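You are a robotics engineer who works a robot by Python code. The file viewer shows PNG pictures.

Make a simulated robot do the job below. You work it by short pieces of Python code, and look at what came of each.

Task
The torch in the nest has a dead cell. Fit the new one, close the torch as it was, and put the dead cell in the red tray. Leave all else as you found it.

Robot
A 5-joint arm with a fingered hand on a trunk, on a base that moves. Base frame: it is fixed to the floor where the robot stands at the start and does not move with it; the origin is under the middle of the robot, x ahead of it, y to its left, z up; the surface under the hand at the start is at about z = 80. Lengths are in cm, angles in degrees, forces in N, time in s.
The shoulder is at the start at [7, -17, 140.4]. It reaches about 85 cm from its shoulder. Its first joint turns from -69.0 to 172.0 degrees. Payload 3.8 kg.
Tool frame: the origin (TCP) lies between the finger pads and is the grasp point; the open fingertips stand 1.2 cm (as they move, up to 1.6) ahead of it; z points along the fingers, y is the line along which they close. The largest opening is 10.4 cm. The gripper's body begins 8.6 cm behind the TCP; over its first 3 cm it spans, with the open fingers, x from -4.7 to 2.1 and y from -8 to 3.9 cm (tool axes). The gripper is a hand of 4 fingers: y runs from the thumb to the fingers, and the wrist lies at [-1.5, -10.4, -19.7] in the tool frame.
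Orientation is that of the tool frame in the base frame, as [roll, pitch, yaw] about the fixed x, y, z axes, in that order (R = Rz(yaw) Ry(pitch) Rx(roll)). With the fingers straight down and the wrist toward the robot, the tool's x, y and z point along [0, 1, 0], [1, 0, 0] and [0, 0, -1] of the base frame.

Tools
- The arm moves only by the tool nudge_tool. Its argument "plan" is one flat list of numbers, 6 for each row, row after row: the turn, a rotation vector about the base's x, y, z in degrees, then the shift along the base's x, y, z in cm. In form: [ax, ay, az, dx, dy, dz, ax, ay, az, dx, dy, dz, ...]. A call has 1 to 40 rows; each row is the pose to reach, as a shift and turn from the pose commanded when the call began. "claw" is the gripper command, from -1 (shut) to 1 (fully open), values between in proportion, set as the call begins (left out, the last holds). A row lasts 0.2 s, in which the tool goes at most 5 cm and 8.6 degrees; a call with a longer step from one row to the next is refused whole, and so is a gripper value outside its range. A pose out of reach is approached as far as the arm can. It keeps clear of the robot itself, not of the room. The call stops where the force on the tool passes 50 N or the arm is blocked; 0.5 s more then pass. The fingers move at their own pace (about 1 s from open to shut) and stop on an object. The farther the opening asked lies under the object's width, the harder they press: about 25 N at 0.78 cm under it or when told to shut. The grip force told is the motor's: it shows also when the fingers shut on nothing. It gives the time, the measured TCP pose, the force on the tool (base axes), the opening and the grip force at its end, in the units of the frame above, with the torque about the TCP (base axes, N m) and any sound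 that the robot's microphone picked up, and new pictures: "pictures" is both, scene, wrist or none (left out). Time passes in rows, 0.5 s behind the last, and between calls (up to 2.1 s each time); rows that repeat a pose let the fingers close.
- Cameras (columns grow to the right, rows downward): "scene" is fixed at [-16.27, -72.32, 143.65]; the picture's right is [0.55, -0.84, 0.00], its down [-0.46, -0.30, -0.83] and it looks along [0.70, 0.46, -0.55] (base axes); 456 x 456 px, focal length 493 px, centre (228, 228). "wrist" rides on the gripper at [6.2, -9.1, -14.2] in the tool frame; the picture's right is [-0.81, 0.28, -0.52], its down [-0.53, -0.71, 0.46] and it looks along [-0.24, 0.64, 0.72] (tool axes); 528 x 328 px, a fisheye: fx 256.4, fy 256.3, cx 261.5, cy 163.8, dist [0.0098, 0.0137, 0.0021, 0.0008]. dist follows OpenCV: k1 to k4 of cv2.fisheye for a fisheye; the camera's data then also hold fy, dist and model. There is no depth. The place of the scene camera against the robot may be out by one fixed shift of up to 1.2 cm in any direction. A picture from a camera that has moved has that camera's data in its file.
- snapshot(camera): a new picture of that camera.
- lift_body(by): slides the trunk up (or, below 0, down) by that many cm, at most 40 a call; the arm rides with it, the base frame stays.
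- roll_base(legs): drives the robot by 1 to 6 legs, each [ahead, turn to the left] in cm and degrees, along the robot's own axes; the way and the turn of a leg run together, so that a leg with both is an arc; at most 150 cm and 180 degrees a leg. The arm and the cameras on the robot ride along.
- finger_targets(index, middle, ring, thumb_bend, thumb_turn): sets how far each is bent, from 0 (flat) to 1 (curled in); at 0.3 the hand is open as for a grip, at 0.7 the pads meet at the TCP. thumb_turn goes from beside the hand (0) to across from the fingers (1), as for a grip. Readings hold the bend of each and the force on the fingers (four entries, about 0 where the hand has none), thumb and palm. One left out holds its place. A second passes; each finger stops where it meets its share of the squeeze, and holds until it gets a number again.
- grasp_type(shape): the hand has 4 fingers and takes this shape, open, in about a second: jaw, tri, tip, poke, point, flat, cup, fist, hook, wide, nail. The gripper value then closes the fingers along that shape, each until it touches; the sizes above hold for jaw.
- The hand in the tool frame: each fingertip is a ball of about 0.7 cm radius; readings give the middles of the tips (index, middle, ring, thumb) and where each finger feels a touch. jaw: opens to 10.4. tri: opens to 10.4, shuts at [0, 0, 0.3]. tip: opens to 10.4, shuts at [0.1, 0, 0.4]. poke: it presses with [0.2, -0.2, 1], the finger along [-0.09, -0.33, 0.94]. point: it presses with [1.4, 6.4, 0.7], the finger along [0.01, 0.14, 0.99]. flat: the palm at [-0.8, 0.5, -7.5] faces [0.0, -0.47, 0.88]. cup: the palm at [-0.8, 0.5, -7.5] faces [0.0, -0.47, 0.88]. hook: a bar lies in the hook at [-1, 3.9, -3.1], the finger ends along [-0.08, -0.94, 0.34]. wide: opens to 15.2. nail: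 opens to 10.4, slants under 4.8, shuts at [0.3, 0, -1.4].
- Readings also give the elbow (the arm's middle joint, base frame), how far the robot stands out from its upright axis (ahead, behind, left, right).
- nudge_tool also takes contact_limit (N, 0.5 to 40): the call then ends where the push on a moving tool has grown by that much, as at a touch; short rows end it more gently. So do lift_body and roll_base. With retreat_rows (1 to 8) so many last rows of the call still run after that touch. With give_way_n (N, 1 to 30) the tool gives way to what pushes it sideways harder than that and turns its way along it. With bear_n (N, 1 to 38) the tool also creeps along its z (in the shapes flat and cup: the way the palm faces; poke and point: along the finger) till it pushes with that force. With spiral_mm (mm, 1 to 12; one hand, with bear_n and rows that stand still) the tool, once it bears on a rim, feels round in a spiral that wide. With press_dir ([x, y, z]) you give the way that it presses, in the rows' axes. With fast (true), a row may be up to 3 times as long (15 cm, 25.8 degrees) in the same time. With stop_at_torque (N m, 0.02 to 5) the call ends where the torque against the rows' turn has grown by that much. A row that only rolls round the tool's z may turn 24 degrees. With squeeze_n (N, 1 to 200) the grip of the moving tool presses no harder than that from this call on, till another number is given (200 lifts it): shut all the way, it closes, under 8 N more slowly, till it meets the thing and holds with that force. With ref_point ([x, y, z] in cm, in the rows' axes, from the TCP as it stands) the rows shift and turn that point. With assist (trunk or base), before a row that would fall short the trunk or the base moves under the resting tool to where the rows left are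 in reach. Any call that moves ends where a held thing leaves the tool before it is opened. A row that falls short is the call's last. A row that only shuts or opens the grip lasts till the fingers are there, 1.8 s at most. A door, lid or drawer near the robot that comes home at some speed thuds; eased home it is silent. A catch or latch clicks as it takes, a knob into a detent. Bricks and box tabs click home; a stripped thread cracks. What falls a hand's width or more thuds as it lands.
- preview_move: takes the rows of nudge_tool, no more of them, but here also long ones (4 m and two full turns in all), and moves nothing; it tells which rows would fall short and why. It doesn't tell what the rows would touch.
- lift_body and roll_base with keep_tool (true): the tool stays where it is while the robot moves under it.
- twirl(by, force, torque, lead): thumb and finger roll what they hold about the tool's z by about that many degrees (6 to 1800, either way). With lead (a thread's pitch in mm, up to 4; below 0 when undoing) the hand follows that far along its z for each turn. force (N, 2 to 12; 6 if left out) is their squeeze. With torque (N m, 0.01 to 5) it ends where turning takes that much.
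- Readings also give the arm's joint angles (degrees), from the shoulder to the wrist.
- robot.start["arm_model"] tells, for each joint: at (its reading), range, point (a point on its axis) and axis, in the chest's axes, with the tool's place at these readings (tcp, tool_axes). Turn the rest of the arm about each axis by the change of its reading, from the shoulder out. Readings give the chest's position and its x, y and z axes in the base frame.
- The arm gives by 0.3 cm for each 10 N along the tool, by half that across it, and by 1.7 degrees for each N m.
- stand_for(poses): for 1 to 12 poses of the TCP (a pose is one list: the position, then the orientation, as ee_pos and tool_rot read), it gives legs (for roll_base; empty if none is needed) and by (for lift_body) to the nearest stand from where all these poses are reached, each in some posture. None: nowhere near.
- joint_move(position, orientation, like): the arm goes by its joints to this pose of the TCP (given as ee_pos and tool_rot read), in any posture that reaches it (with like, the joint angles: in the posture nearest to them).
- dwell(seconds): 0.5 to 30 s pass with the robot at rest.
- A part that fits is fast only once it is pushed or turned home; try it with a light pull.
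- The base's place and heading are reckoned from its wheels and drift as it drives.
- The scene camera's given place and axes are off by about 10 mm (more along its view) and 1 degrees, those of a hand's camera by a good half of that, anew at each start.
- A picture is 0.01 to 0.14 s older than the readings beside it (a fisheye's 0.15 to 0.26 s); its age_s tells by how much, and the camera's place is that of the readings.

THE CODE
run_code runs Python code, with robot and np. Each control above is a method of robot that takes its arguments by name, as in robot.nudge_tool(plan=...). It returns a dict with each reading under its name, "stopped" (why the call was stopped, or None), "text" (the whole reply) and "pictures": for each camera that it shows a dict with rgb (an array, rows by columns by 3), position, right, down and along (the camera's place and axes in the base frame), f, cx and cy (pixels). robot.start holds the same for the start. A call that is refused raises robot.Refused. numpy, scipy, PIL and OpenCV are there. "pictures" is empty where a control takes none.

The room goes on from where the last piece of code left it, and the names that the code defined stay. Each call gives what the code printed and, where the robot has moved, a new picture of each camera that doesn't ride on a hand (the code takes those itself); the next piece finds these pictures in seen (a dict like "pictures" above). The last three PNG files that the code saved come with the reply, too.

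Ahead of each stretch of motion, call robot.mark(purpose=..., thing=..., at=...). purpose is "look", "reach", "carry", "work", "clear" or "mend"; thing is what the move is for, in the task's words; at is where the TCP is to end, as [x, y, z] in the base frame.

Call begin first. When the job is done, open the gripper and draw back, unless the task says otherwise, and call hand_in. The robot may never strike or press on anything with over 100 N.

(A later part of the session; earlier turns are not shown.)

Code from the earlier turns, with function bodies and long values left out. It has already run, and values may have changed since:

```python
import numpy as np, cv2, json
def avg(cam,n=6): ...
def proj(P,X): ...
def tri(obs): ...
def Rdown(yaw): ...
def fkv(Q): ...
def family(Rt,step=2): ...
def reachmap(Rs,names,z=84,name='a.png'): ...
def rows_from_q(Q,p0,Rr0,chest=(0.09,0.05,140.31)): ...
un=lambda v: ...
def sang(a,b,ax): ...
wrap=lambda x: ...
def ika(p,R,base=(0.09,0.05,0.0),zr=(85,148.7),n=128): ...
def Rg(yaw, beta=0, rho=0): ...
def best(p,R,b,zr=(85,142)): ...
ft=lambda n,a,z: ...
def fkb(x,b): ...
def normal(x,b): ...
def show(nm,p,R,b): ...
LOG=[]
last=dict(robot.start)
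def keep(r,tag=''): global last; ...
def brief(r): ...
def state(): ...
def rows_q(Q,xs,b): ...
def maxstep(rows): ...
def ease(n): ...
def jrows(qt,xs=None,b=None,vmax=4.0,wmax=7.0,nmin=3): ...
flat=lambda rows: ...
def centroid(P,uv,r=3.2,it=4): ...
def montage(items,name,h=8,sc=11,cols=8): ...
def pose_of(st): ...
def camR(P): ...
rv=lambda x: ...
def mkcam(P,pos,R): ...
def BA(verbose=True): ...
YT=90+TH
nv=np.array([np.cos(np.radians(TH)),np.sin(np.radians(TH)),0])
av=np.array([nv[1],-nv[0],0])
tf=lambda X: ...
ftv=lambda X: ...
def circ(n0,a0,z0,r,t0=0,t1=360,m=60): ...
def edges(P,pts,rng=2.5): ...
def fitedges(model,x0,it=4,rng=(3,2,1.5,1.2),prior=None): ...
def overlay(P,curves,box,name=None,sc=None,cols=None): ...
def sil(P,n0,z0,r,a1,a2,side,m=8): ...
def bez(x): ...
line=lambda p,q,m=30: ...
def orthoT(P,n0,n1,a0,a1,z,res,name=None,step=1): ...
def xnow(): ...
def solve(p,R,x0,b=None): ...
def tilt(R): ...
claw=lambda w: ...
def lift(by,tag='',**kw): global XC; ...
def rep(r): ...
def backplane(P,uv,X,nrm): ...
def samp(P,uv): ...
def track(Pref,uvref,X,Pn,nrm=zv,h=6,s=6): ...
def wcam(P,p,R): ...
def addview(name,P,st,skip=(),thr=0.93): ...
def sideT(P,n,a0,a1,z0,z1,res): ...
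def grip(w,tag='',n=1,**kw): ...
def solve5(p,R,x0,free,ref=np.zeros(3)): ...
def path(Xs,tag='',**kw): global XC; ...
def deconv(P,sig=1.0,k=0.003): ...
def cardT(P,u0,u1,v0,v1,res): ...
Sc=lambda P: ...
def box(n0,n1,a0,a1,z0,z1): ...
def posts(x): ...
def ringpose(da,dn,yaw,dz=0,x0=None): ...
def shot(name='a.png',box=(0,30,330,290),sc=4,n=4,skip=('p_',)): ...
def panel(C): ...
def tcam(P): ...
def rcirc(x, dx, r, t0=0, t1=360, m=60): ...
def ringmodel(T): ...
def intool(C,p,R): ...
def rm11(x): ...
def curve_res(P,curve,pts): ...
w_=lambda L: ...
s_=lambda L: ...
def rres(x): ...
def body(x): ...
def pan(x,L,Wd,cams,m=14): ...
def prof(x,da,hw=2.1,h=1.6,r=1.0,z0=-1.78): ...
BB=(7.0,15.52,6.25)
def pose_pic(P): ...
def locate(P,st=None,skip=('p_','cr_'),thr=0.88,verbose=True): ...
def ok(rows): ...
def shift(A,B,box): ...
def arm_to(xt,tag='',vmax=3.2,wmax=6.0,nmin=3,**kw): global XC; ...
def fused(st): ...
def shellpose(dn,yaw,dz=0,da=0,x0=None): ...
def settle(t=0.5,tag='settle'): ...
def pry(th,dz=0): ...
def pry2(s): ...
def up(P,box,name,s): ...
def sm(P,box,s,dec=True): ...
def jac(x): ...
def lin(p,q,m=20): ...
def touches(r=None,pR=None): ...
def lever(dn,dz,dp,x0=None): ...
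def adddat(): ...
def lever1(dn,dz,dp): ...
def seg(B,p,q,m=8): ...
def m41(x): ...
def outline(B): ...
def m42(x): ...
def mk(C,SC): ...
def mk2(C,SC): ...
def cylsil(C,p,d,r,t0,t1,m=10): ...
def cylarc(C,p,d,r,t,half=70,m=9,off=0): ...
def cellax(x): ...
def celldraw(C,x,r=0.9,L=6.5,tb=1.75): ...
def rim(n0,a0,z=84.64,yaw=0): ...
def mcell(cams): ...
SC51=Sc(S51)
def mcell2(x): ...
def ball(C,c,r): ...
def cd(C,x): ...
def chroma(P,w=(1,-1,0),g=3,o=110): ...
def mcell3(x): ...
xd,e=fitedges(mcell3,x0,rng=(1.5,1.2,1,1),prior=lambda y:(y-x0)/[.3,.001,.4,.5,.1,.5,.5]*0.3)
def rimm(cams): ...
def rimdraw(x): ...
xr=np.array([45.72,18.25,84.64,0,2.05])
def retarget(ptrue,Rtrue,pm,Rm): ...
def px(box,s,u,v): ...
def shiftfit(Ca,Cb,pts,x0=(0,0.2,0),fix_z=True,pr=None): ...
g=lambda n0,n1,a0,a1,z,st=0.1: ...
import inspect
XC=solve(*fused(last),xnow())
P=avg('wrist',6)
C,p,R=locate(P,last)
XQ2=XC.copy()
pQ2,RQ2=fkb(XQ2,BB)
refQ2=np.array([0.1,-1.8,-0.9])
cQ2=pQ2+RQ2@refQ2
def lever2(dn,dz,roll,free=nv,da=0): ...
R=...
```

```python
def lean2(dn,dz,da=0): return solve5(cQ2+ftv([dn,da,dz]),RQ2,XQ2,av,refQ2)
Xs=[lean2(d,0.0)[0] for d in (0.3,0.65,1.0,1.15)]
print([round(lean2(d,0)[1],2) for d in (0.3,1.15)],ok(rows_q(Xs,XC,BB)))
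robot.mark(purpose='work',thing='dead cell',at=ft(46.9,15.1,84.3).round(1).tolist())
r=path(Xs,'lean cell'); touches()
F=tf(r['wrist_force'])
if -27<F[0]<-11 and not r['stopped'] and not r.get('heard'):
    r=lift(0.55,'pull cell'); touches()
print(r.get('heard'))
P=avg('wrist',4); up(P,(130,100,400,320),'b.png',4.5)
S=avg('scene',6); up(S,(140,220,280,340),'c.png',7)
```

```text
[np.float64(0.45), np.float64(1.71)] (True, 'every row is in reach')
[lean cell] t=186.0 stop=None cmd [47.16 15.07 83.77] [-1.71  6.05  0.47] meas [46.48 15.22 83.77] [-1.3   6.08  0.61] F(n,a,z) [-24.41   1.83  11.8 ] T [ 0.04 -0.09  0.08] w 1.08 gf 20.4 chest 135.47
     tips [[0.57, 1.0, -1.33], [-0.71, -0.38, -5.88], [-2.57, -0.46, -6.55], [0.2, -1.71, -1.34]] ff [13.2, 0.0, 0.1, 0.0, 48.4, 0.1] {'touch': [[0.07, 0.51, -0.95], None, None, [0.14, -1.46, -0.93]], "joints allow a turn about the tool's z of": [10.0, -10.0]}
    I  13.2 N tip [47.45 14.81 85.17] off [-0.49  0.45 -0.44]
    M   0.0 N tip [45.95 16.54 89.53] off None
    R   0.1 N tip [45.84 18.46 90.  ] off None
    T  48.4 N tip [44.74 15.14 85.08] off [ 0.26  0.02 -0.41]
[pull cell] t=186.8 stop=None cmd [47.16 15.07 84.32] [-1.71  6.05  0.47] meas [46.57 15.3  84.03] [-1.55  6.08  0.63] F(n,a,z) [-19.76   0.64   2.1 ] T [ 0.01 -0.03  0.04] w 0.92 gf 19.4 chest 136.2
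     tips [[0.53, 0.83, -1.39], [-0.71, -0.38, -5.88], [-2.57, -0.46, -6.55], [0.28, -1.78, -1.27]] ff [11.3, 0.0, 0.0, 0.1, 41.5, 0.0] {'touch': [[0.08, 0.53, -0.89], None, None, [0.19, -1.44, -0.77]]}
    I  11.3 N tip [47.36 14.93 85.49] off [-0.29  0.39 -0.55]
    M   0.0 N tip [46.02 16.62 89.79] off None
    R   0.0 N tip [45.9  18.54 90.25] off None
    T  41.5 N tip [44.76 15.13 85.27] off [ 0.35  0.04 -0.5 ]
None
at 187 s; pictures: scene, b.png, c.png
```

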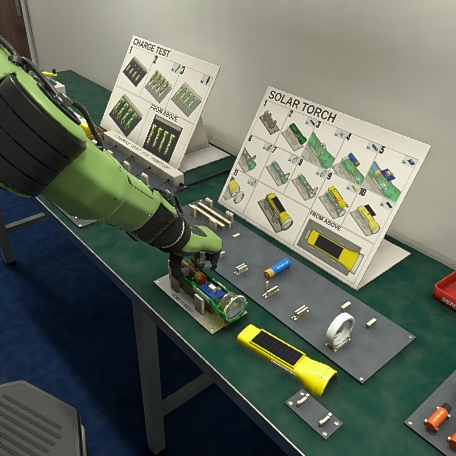

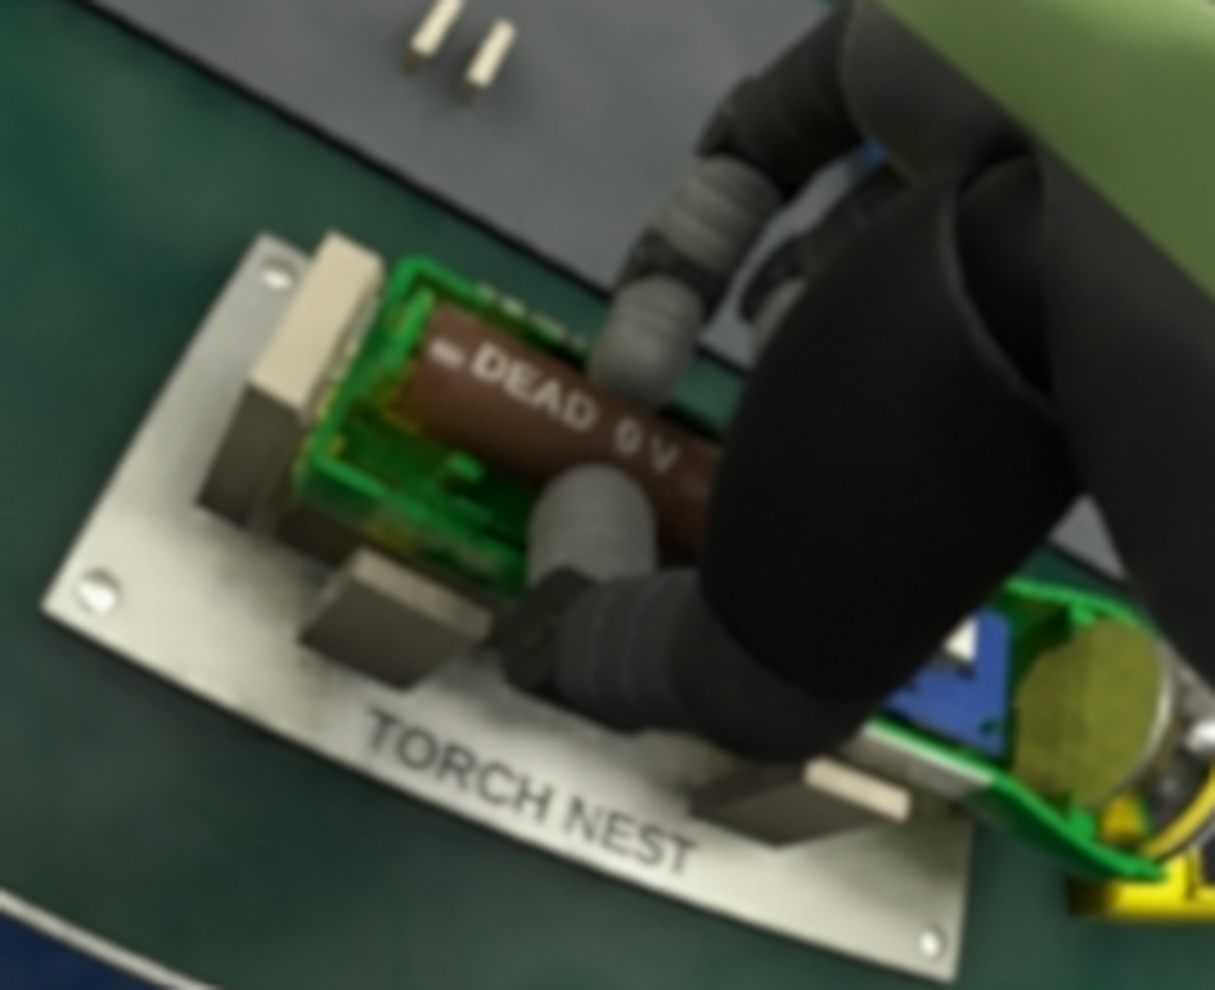

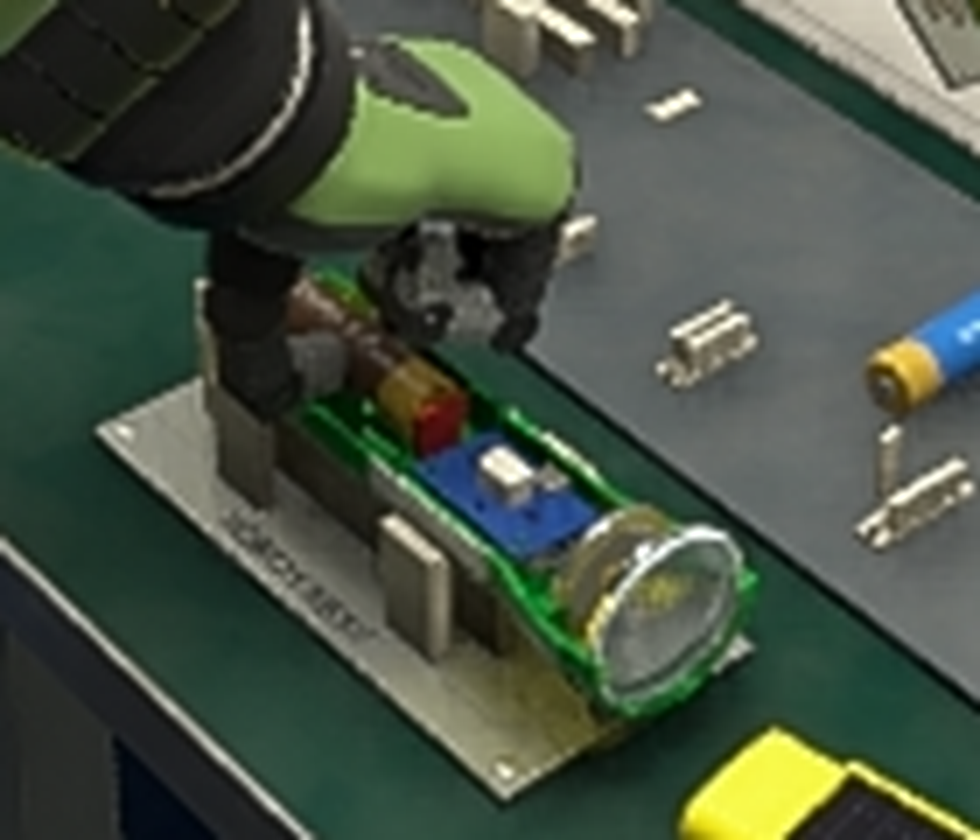

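```python
r=lift(0.4,'pull cell'); touches()
print(r.get('heard'))
P=avg('wrist',4); up(P,(130,100,400,320),'b.png',4.5)
S=avg('scene',6); up(S,(140,220,280,340),'c.png',7)
```

```text
[pull cell] t=187.6 stop=None cmd [47.16 15.07 84.72] [-1.71  6.05  0.47] meas [46.72 15.3  84.52] [-1.46  6.08  0.61] F(n,a,z) [-14.33   1.09   2.1 ] T [ 0.01 -0.11  0.05] w 0.88 gf 19.9 chest 136.45
     tips [[0.53, 0.83, -1.39], [-0.71, -0.38, -5.88], [-2.4, -0.39, -6.47], [0.33, -1.79, -1.22]] ff [12.6, 0.0, 0.0, 0.0, 35.6, 0.1] {'touch': [[0.07, 0.37, -0.74], None, None, [0.07, -1.5, -0.56]]}
    I  12.6 N tip [47.52 14.93 85.98] off [-0.45  0.38 -0.71]
    M   0.0 N tip [46.18 16.63 90.28] off None
    R   0.0 N tip [46.14 18.37 90.69] off None
    T  35.6 N tip [44.91 15.08 85.72] off [ 0.3   0.19 -0.68]
None
at 188 s; pictures: scene, b.png, c.png
```

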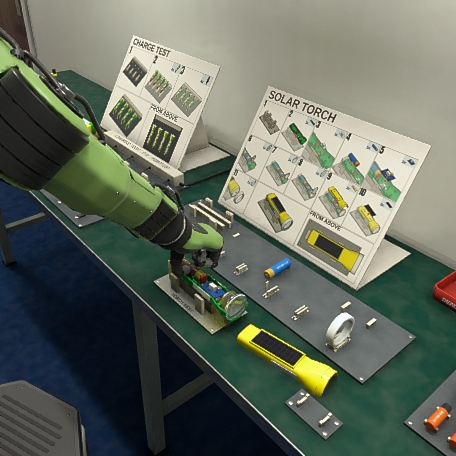

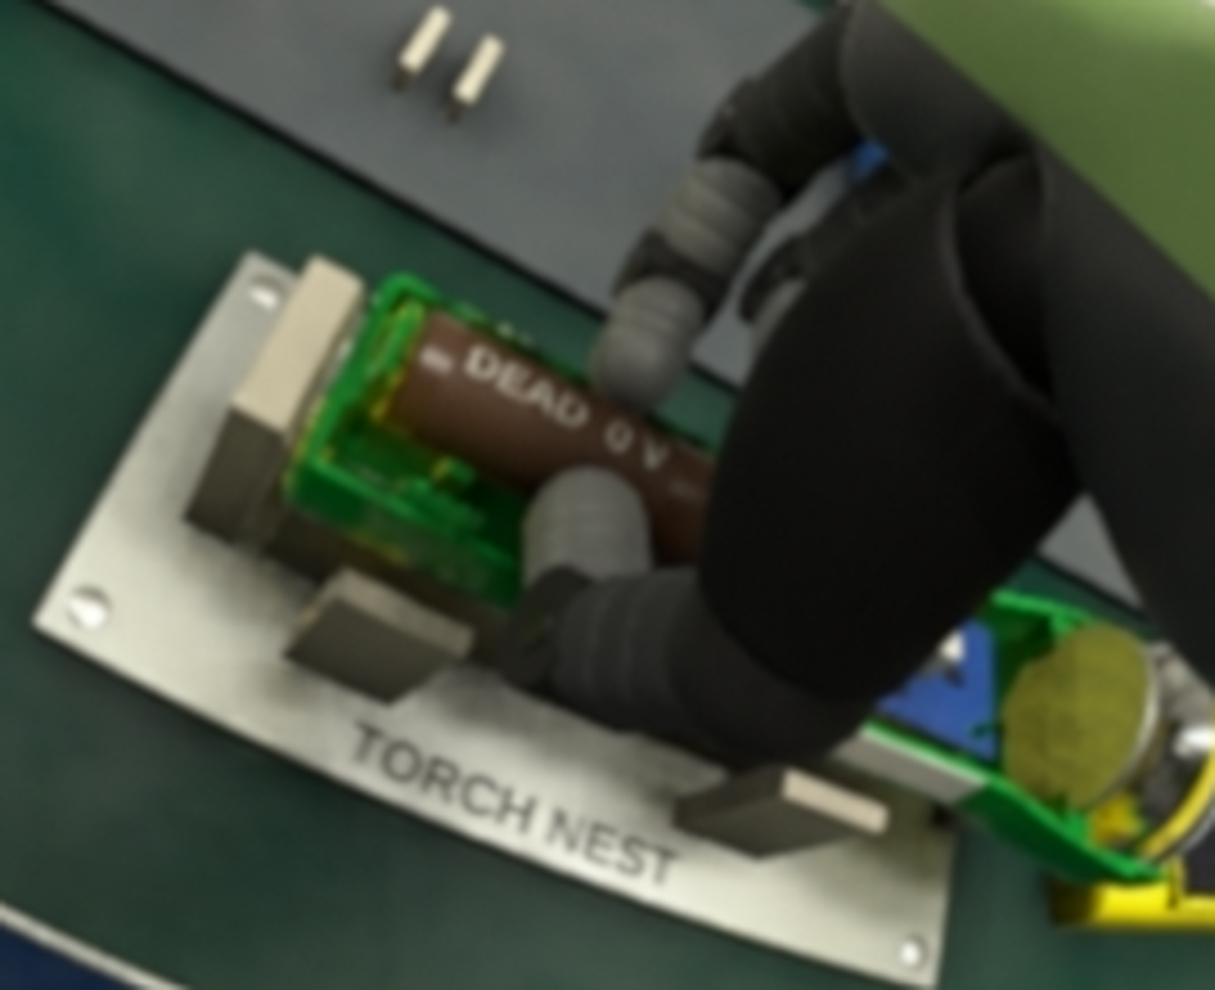

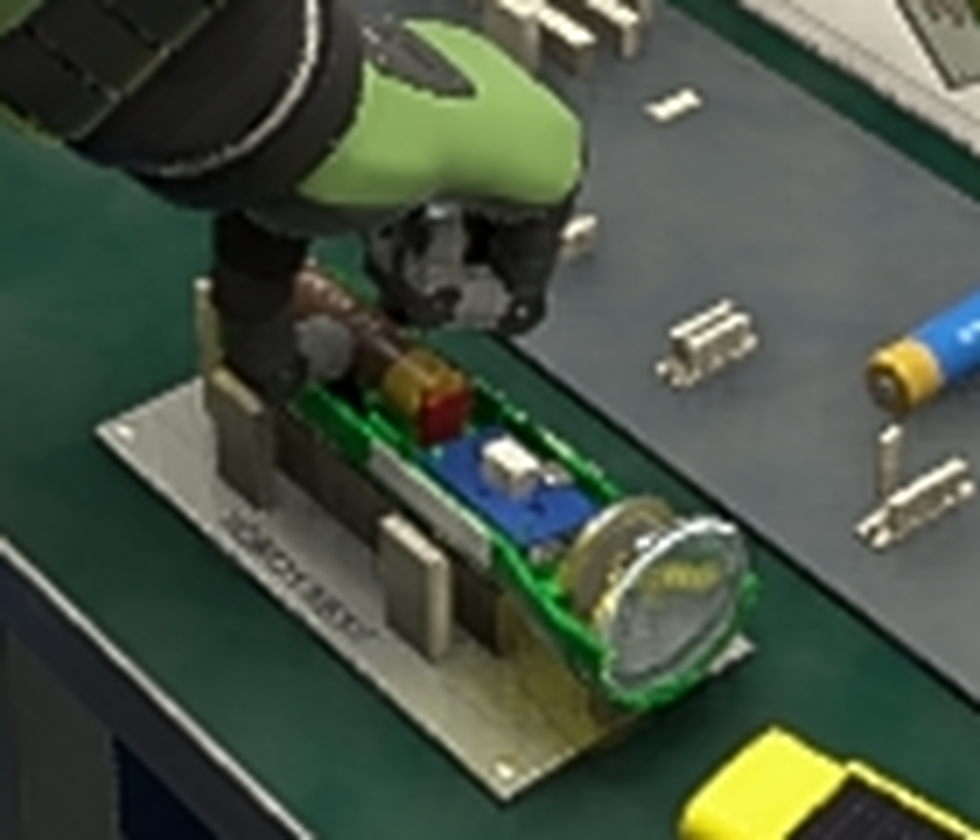

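```python
for i,(tag,r) in enumerate(LOG[:13]):
    if 'wrist_force' in r:
        p,R=fused(r)
        print(i,'%-14s'%tag[:14],'%.0f'%r['t'],np.round(tf(p),2),np.round(tilt(R),1),'F',np.round(tf(r['wrist_force']),1),r['shape'],r['grip_width'],[r['finger forces'][k] for k in (0,1,2,4)],r.get('heard',''),(r['stopped'] or '')[:8])
for i in (55,56,57,81,82,83,84):
    r=LOG[i][1]; print(i,LOG[i][0],np.round(tf(r['wrist_force']),1),r['fingertips'],r['finger forces'],r.get('touch'))
print(LOG[62][1]['text'])
P=avg('wrist',6); C,p,R=locate(P,last); touches(pR=(p,R))
```

```text
0 up             2 [ 56.55  50.91 112.62] [  0.    0.1 -15.6] F [ 0.6 -0.3 -0.1] jaw 10.39 [0.0, 0.0, 0.0, 0.0]  
1 pre            4 [39.48 46.6  95.04] [ 0.1 -0.2  5.7] F [ 0.1 -0.3  0.1] jaw 10.39 [0.1, 0.0, 0.0, 0.0]  
2 drive          11 [46.95 25.21 95.06] [-0.  -0.  -0.6] F [-0.  -0.4 -0.2] jaw 10.37 [0.0, 0.0, 0.0, 0.0]  
3 tip            12 [46.94 25.22 95.02] [ 0.  -0.  -0.6] F [-0.1 -0.4  0.8] tip 10.37 [0.1, 0.0, 0.0, 0.1]  
4 over bezel     14 [45.82 27.61 93.95] [ 0.1 -0.1 -0.2] F [ 0.9  0.3 -0.2] tip 8.12 [0.1, 0.0, 0.0, 0.1]  
5 down to bezel  20 [45.83 27.59 85.04] [-0.1  0.  -0.2] F [-0.5  0.5 -0.2] tip 8.12 [0.0, 0.0, 0.0, 0.1]  
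6 close bezel    21 [45.83 27.61 85.05] [-0.1  0.  -0.1] F [0.5 0.8 2.1] tip 5.17 [15.3, 0.1, 0.0, 15.4]  
7 pull           23 [45.94 28.17 85.13] [-0.2  0.1 -0.2] F [ 0.1 -0.   0.6] tip 4.82 [18.2, 0.0, 0.1, 18.7]  
8 lean           24 [46.24 28.28 85.12] [-1.   0.  -1.4] F [-2.5 -0.7  0.1] tip 4.76 [17.7, 0.0, 0.0, 20.3]  
9 lean2          25 [46.48 28.33 85.03] [-1.6 -0.1 -1.5] F [-6.8  1.2  0.9] tip 4.73 [15.2, 0.1, 0.0, 22.1]  
10 pull2          27 [46.4  28.55 85.14] [-1.7  0.1 -1.7] F [-6.6 -3.5  0.4] tip 4.73 [15.6, 0.1, 0.0, 22.0]  
11 pull3          29 [46.84 29.12 85.18] [-2.   0.1 -1.6] F [-8.7 -3.2  0.2] tip 4.74 [13.2, 0.0, 0.1, 21.9] pop 
12 draw off       31 [46.08 30.98 85.02] [-1.4  0.  -1.6] F [-0.2 -0.7  0.6] tip 4.64 [18.4, 0.0, 0.0, 18.6]  
55 close bite [1.7 0.1 0.6] [[0.6, 2.31, 0.39], [-1.16, 2.38, 0.39], [-2.74, 2.3, 0.02], [0.01, -2.66, 0.31]] [10.9, 5.4, 3.5, 0.1, 17.6, 0.0] [[0.48, 1.92, 0.5], [-1.11, 1.9, 0.31], [-2.67, 1.78, 0.02], [0.0, -2.19, 0.35]]
56 bed [14.2  7.1 31.3] [[0.63, 2.58, 0.27], [-1.06, 2.63, 0.37], [-2.84, 2.75, 0.02], [-0.01, -2.4, 0.26]] [36.0, 9.2, 3.7, 0.1, 16.1, 0.0] [[0.33, 2.4, 0.88], [-1.04, 2.19, 0.47], [-2.71, 2.22, 0.0], [-0.01, -1.88, 0.29]]
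57 unload [ 0.2 -0.1 -0.9] [[0.55, 2.4, 0.42], [-1.12, 2.5, 0.38], [-2.8, 2.54, -0.01], [0.01, -2.44, 0.39]] [12.2, 6.1, 1.5, 0.1, 18.8, 0.1] [[0.53, 2.18, 0.54], [-1.09, 1.96, 0.37], [-2.72, 2.03, -0.02], [-0.04, -2.04, 0.28]]
81 onto cell [-0.9  0.   1. ] [[0.92, 1.37, 0.47], [-0.8, 1.46, 0.42], [-2.53, -0.74, -5.48], [0.01, -1.48, 0.27]] [1.7, 0.1, 0.0, 0.1, 0.5, 0.0] [[1.14, 1.34, 0.83], None, None, [-0.02, -0.82, 0.55]]
82 into gaps [-2.9  0.5  8.9] [[0.78, 1.19, 0.23], [-0.97, 1.33, 0.31], [-2.52, -0.76, -6.24], [-0.01, -1.36, 0.19]] [9.2, 3.1, 0.1, 0.1, 10.0, 0.0] [[0.97, 1.13, 0.64], [-0.86, 0.88, 0.49], None, [-0.01, -0.86, 0.38]]
83 close cell [-1.2  0.4  8.7] [[0.78, 1.19, 0.23], [-0.97, 1.33, 0.31], [-2.44, -0.56, -6.5], [0.04, -1.31, 0.21]] [9.9, 4.1, 0.1, 0.1, 10.9, 0.0] [[1.03, 1.07, 0.59], [-0.92, 0.79, 0.48], None, [0.03, -0.8, 0.43]]
84 try cell [ 0.6 -1.  -0.3] [[0.76, 1.29, 0.42], [-0.86, 1.26, 0.43], [-2.43, -0.41, -6.43], [-0.02, -1.16, 0.22]] [4.8, 4.3, 0.0, 0.0, 8.7, 0.0] [[0.92, 0.92, 0.67], [-0.92, 0.83, 0.57], None, [0.0, -0.73, 0.47]]
t: 105.9
ee_pos: [37.92, -27.81, 85.41]
tool_rot: [-177.4, -33.5, 74.0]
wrist_force: [21.6, -8.1, 3.1]
mean force: [21.66, -8.23, 3.55]
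torque: [-0.16, -0.35, 0.09]
grip_width: 4.07
grip_force: 25.5
shape: jaw
bend: [0.49, 0.45, 0.45, 0.6, 1.0]
finger forces: [18.5, 17.8, 4.1, 0.0, 18.3, 0.1]
fingertips: [[0.71, 3.36, 0.47], [-1.18, 3.87, 0.49], [-2.64, 4.07, 0.03], [-0.03, -1.62, 0.06]]
touch: [[0.73, 2.92, 0.49], [-1.21, 3.51, 0.54], [-2.63, 3.5, -0.03], [-0.03, -1.08, 0.14]]
joint angles: [-50.4, 63.8, 0.0, 80.7, 0.0, 22.6, 101.0]
elbow: [9.54, -31.95, 124.63]
joints allow a turn about the tool's z of: [0.0, 0.0]
trunk travel left (down, up): [-81.8, 12.2]
robot x, y, heading: [7.28, 15.46, 6.0]
stands out: [31.8, 27.2, 30.9, 59.9]
chest position: [7.38, 15.43, 136.6]
chest axes: [[0.994, 0.1095, -0.0028], [-0.1095, 0.994, 0.0015], [0.003, -0.0012, 1.0]]
heard: pop
locate 12 pts med 0.25 bad [('m_fl', np.float64(3.5)), ('n_nr', np.float64(0.8)), ('mc_nl', np.float64(0.9)), ('r_v2', np.float64(0.6))] [46.65 15.24 84.55] [-1.56  5.94  0.67] | reading [46.58 15.19 84.61] [-1.52  6.02  0.57]
    I  12.6 N tip [47.45 14.87 86.01] off [-0.45  0.38 -0.71]
    M   0.0 N tip [46.1  16.55 90.31] off None
    R   0.0 N tip [46.06 18.29 90.72] off None
    T  35.6 N tip [44.83 15.01 85.75] off [ 0.31  0.19 -0.68]
at 188 s; pictures: none, as the robot has not moved
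```

```python
robot.mark(purpose='mend',thing='torch lower shell',at=ft(45.95,15.1,83.95).round(1).tolist())
def pose5(pt,R,free=av,x0=None): return solve5(ft(*pt),R,XC if x0 is None else x0,free)
pc_,Rc=fkb(XC,BB); p0=tf(pc_)
Xs=[pose5(p0+(np.array([45.95,15.1,83.95])-p0)*s,Rc)[0] for s in (0.25,0.6,0.9,1.0)]
print(tilt(fkb(Xs[-1],BB)[1]),ok(rows_q(Xs,XC,BB)))
r=path(Xs,'unlean, lower'); touches()
r=grip(2.2,'let go',n=1); touches()
P=avg('wrist',4); C,p,R=locate(P,last); up(P,(130,100,400,320),'b.png',4.5)
S=avg('scene',6); up(S,(140,220,280,340),'c.png',7)
```

```text
[-0.92  6.05  0.51] (True, 'every row is in reach')
[unlean, lower] t=188.6 stop=None cmd [45.95 15.1  83.95] [-0.92  6.05  0.51] meas [46.11 15.14 84.11] [-1.16  6.07  0.23] F(n,a,z) [-0.15  0.56  9.4 ] T [ 0.01 -0.01  0.07] w 1.03 gf 19.9 chest 136.56
     tips [[0.43, 1.05, -1.36], [-0.71, -0.38, -5.88], [-2.4, -0.39, -6.47], [0.31, -1.71, -1.3]] ff [22.1, 0.1, 0.1, 0.0, 22.1, 0.0] {'touch': [[-0.14, 0.6, -0.86], None, None, [0.01, -1.2, -0.64]], "joints allow a turn about the tool's z of": [10.0, 0.0]}
    I  22.1 N tip [47.14 14.86 85.52] off [-0.44  0.51 -0.57]
    M   0.1 N tip [45.61 16.46 89.87] off None
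    R   0.1 N tip [45.58 18.2  90.28] off None
    T  22.1 N tip [44.38 14.96 85.4 ] off [ 0.52  0.23 -0.68]
[let go] t=190.6 stop=None cmd [45.95 15.1  83.95] [-0.92  6.05  0.51] meas [46.17 15.28 84.05] [-1.12  6.12  0.23] F(n,a,z) [0.59 0.25 0.2 ] T [ 0.03 -0.02 -0.02] w 2.38 gf 0.0 chest 136.36
     tips [[0.59, 1.81, -1.41], [-0.73, -0.38, -5.29], [-2.47, -0.59, -5.9], [0.38, -2.08, -1.41]] ff [0.0, 0.0, 0.0, 0.1, 0.1, 0.1] {'mean force': [-1.67, -0.6, 1.62], "joints allow a turn about the tool's z of": [10.0, 0.0]}
    I   0.0 N tip [47.95 14.85 85.55] off None
    M   0.0 N tip [45.68 16.57 89.23] off None
    R   0.0 N tip [45.45 18.36 89.64] off None
    T   0.1 N tip [44.06 15.04 85.46] off None
locate 12 pts med 0.34 bad [('s1', np.float64(0.6)), ('mc_nl', np.float64(0.9))] [46.26 15.19 84.08] [-1.11  5.93  0.37] | reading [46.3  15.18 84.09] [-1.08  6.    0.3 ]
at 191 s; pictures: scene, b.png, c.png
```

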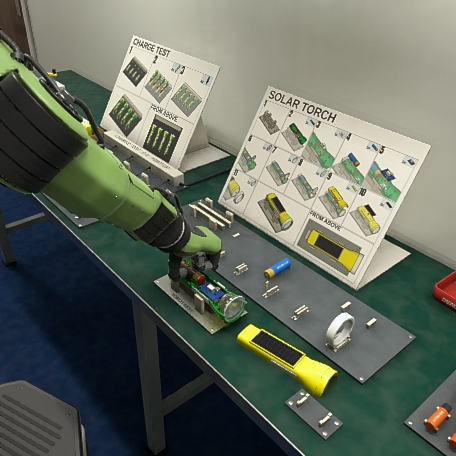

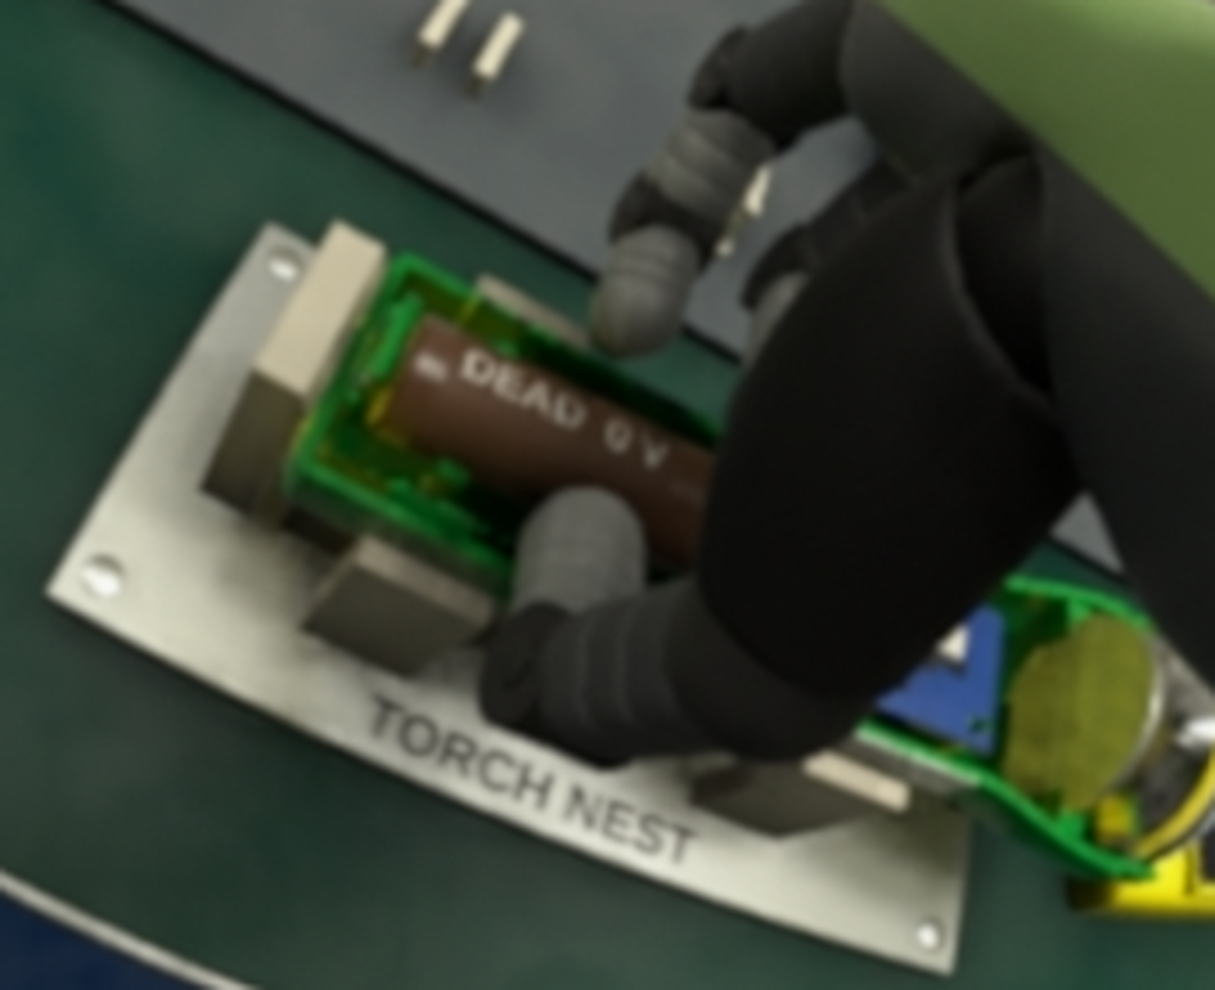

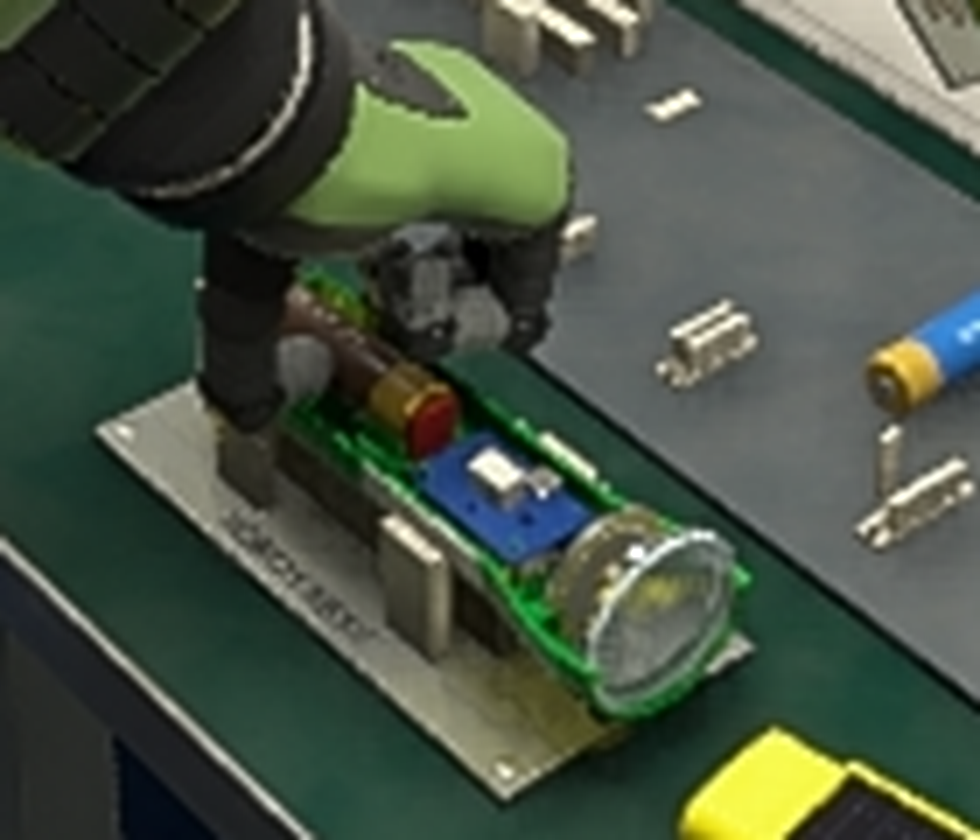

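```python
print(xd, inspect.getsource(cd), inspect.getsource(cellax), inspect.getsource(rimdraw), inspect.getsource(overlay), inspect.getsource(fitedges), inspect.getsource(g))
S=avg('scene',10); SCn=Sc(S)
for nm,pts in (('PCB',g(44.4,47.2,19.6,23.2,85.0)),('cell',g(45.0,46.6,16.8,19.2,85.4))):
    print(nm,shiftfit(SC51,SCn,pts,x0=(0,-0.2,0)))
```

```text
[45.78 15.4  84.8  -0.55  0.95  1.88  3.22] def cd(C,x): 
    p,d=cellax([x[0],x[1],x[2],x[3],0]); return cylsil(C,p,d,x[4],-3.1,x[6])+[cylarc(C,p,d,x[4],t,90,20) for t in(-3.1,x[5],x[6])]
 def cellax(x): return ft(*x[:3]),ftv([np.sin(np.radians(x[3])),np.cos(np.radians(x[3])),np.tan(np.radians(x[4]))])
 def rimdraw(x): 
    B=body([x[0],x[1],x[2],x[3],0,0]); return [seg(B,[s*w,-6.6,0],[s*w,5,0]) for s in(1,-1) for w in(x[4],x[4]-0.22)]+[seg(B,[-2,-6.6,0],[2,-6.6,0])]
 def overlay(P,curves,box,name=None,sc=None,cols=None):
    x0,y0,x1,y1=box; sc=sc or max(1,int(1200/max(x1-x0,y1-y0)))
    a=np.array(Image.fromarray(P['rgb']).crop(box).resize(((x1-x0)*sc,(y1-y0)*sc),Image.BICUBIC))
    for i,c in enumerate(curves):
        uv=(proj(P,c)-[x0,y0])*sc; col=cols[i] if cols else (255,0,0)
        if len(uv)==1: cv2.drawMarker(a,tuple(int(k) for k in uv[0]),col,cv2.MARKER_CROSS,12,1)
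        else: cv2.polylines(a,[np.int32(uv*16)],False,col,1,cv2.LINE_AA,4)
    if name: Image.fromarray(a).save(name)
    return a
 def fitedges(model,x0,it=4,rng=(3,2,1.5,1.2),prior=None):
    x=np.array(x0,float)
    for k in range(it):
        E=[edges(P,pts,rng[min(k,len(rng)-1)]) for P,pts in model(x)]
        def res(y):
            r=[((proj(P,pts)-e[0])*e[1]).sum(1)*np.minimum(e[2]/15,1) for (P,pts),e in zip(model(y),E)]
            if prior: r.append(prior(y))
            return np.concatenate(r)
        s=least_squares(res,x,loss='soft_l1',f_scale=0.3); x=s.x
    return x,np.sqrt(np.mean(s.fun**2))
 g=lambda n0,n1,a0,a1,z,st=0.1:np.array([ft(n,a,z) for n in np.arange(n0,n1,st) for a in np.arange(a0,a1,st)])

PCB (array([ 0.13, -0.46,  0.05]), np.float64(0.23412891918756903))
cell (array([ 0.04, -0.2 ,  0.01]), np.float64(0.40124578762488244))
at 191 s; pictures: none, as the robot has not moved
```

```python
P=avg('wrist',8); C,p,R=locate(P,last)
def mdl(x): 
    pp,d=cellax([x[0],15.05,84.8,0.3,0]); return [(C,c) for c in cylsil(C,pp,d,0.9,-3.0,-1.0)]
x,e=fitedges(mdl,[45.8]); print(x,e)
overlay(C,celldraw(C,[x[0],15.05,84.8,0.3,0])+rimdraw([x[0],17.45,86.42,0.3,2.03]),(170,130,330,260),'a.png',7)
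print(xr)
```

```text
locate 12 pts med 0.35 bad [('s1', np.float64(0.6)), ('mc_nl', np.float64(0.9))] [46.26 15.19 84.08] [-1.11  5.93  0.37] | reading [46.3  15.18 84.09] [-1.08  6.    0.3 ]
[45.61] 0.848395972793162
[45.72 18.25 84.64  0.    2.05]
at 191 s; pictures: a.png
```

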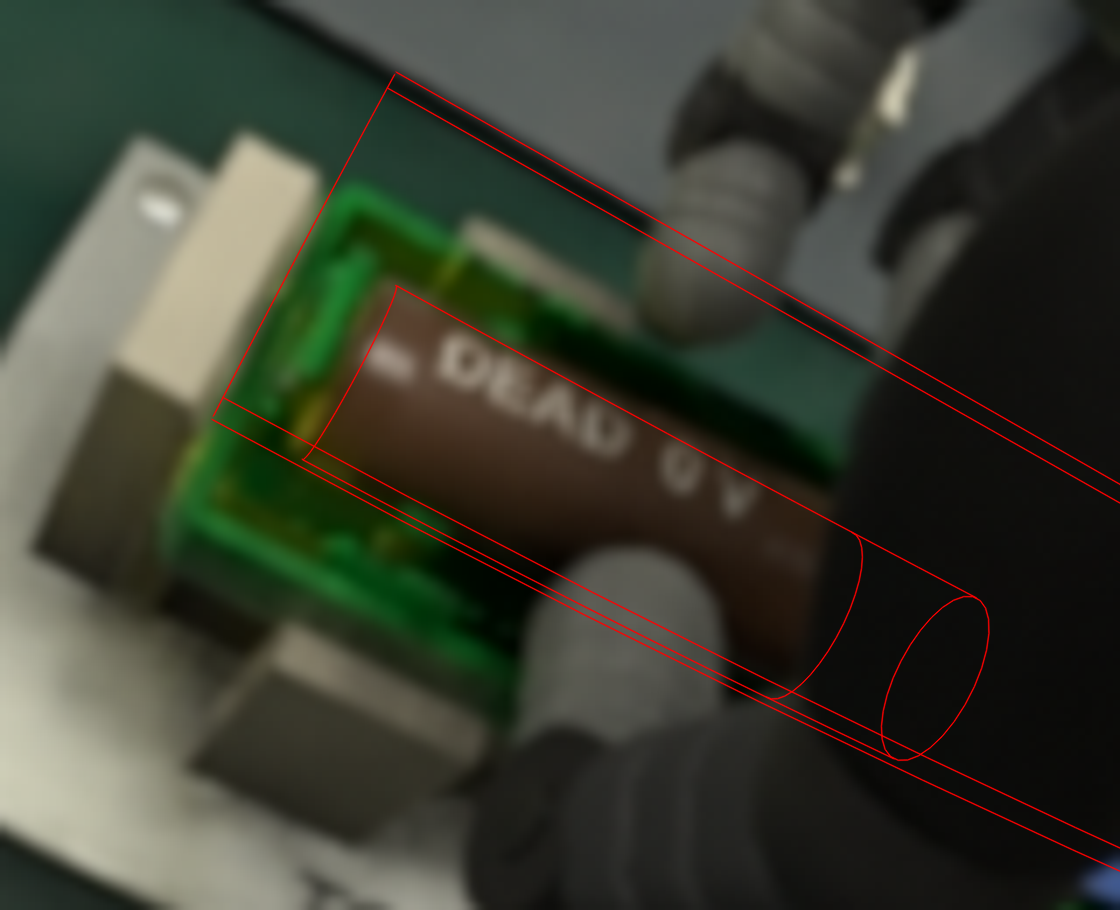

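```python
overlay(C,celldraw(C,[45.7,14.95,84.8,0.3,0])+rimdraw([45.7,17.8,84.64,0.3,2.05]),(170,130,330,260),'a.png',7)
overlay(SCn,celldraw(SCn,[45.75,14.95,84.8,0.5,0])+rimdraw([45.78,17.8,84.64,0.5,2.05]),(165,255,255,330),'b.png',12)
touches(pR=(p,R))
```

```text
I   0.0 N tip [48.05 14.76 85.58] off None
    M   0.0 N tip [45.78 16.46 89.26] off None
    R   0.0 N tip [45.55 18.25 89.68] off None
    T   0.1 N tip [44.16 14.94 85.48] off None
at 191 s; pictures: a.png, b.png
```

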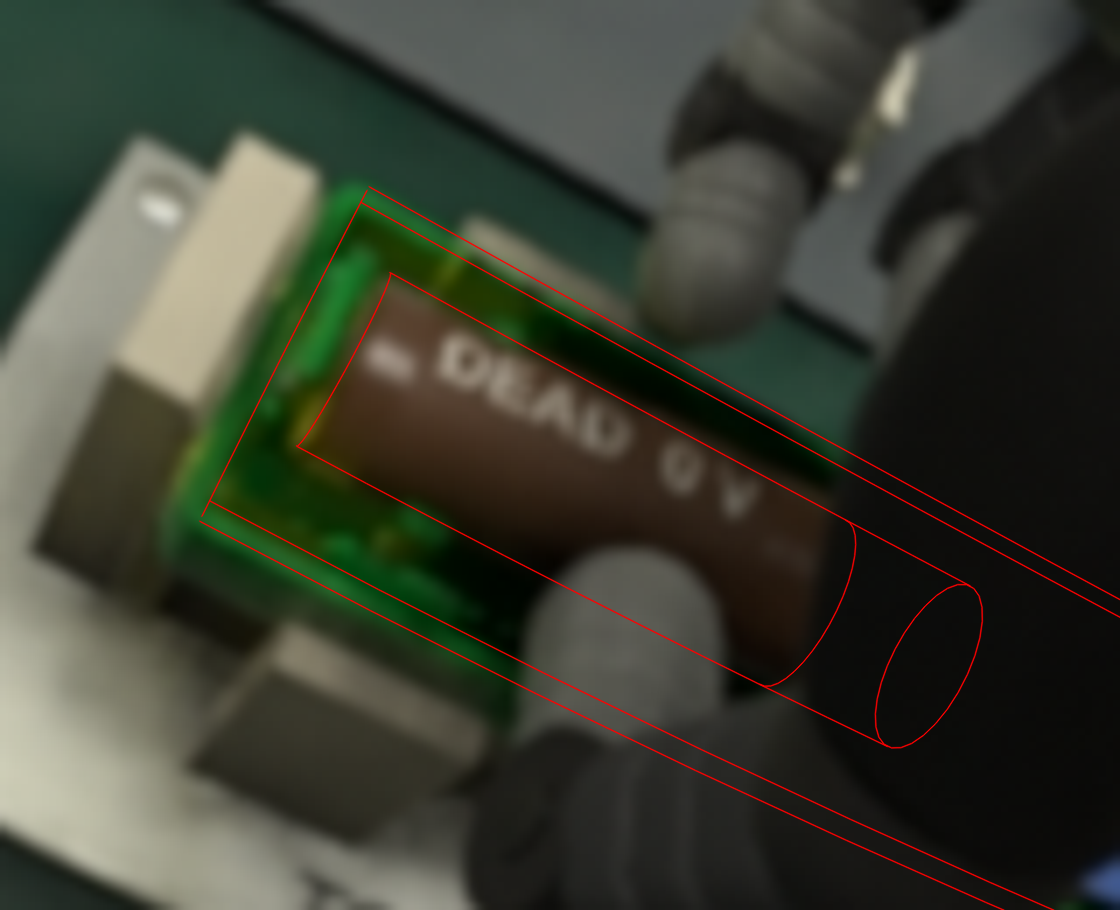

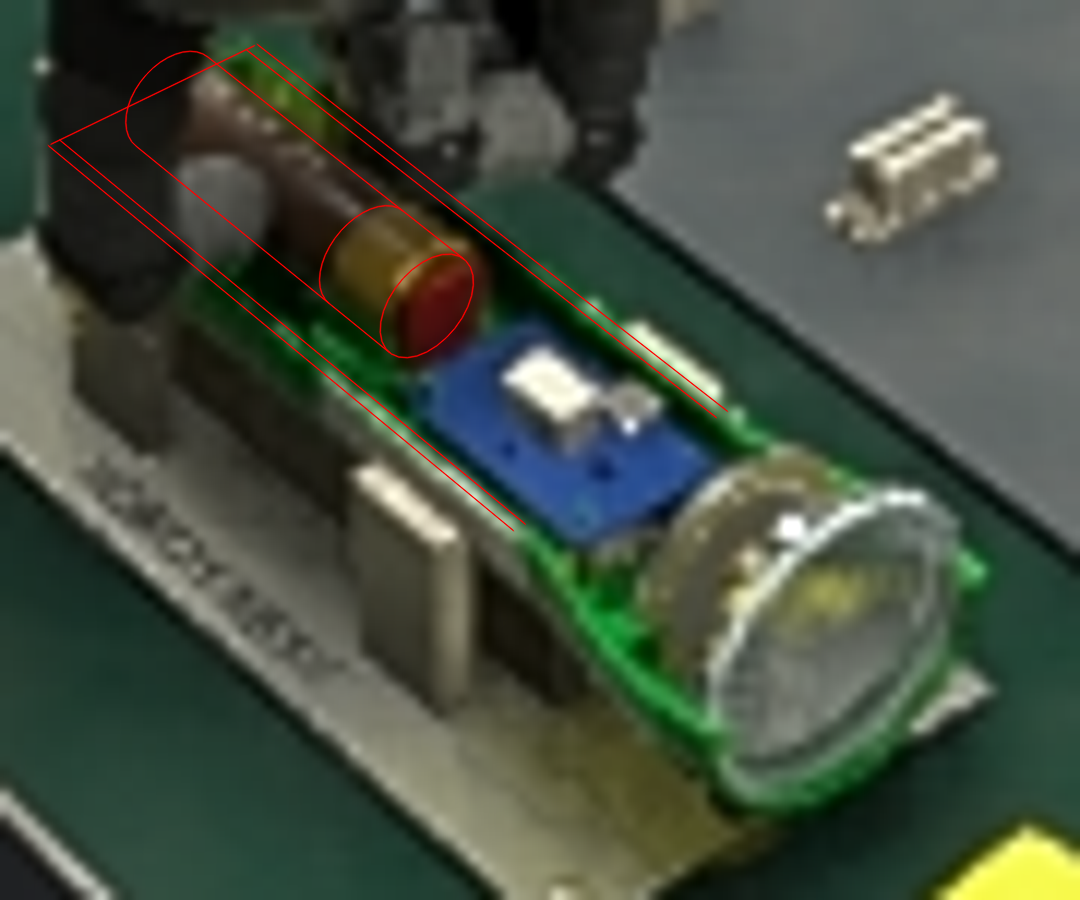

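```python
pm,Rm=p,R
XC=solve(*fused(last),xnow())
pc_,Rc=fkb(XC,BB)
Rt=Rg(YT-0.5,6,1.0); print(tilt(Rt))
def fixed_trunk(n,a,R,x0):
    from scipy.optimize import brentq
    z=brentq(lambda z: solve(ft(n,a,z),R,x0)[5]-x0[5],80,95); return solve(ft(n,a,z),R,x0),z
off=tf(pc_)-tf(pm); print('cmd-true',off)
Xt,z=fixed_trunk(45.74+off[0],15.4+off[1],Rt,XC); print(Xt.round(1),z)
Xs=[XC+(Xt-XC)*s for s in (0.3,0.7,1.0)]
print([tf(fkb(x,BB)[0]) for x in Xs],ok(rows_q(Xs,XC,BB)))
```

```text
[0.97 6.   0.55]
cmd-true [-0.1   0.09 -0.03]
[-50.8  66.7 101.7 -20.9  88.1 136.5] 84.83443421424593
[array([46.01, 15.37, 84.3 ]), array([45.8 , 15.45, 84.61]), array([45.64, 15.49, 84.83])] (True, 'every row is in reach')
at 191 s; pictures: scene
```

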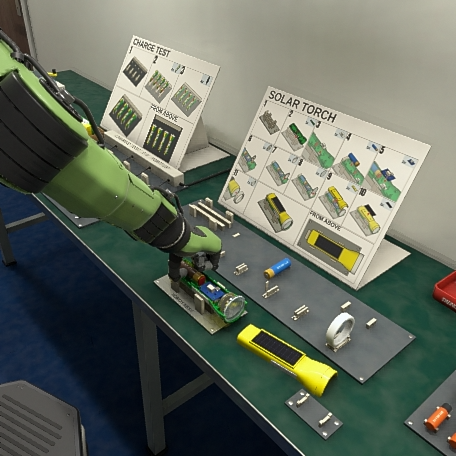

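```python
robot.mark(purpose='reach',thing='dead cell',at=ft(45.72,15.4,83.85).round(1).tolist())
r=path(Xs,'centre')
P=avg('wrist',4); C,p,R=locate(P,last); touches(pR=(p,R))
if abs(tf(p)[0]-45.74)<0.2:
    r=lift(-1.25,'onto rims',contact_limit=5); XC=solve(*fused(last),xnow()); touches()
    P=avg('wrist',4); C,p,R=locate(P,last); up(P,(130,100,400,320),'b.png',4.5)
```

```text
[centre] t=191.8 stop=None cmd [45.64 15.49 84.83] [0.97 6.   0.55] meas [45.4  15.51 84.7 ] [1.36 5.91 0.68] F(n,a,z) [ 1.01 -0.49  0.9 ] T [ 0.    0.   -0.03] w 2.21 gf 0.2 chest 136.35
     tips [[0.31, 1.85, -1.44], [-0.85, -0.38, -4.77], [-2.5, -0.63, -5.58], [0.17, -1.89, -1.53]] ff [0.0, 0.0, 0.0, 0.0, 0.0, 0.1] {"joints allow a turn about the tool's z of": [0.0, -10.0]}
locate 12 pts med 0.26 bad [('mc_nl', np.float64(0.8))] [45.55 15.43 84.58] [0.78 5.88 0.77] | reading [45.33 15.43 84.59] [1.3  5.89 0.62]
    I   0.0 N tip [47.42 15.29 86.01] off None
    M   0.0 N tip [45.22 16.76 89.24] off None
    R   0.0 N tip [44.95 18.48 89.88] off None
    T   0.0 N tip [43.68 15.39 86.14] off None
[onto rims] t=193.1 stop=the force on the tool changed by as much as was asked; the commanded pose is now the measured one cmd [45.64 15.49 84.83] [0.97 6.   0.55] meas [45.4  15.59 83.87] [1.08 5.87 0.69] F(n,a,z) [ 0.62 -0.38  2.1 ] T [-0.01  0.05 -0.02] w 2.26 gf 0.0 chest 135.77
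     tips [[0.31, 1.85, -1.44], [-0.85, -0.38, -4.77], [-2.5, -0.63, -5.58], [0.17, -1.89, -1.53]] ff [2.0, 0.0, 0.1, 0.0, 0.0, 0.1] {'touch': [[0.5, 2.1, -0.77], None, None, None]}
    I   2.0 N tip [47.28 15.45 85.29] off [ 0.24 -0.25 -0.65]
    M   0.0 N tip [45.1  16.92 88.53] off None
    R   0.1 N tip [44.84 18.64 89.17] off None
    T   0.0 N tip [43.54 15.56 85.44] off None
locate 12 pts med 0.36 bad [('s1', np.float64(0.7)), ('mc_nl', np.float64(1.0)), ('r_pcb', np.float64(0.6))] [45.46 15.39 83.88] [1.11 5.79 0.82] | reading [45.56 15.47 83.94] [1.11 5.84 0.57]
at 193 s; pictures: scene, b.png
```

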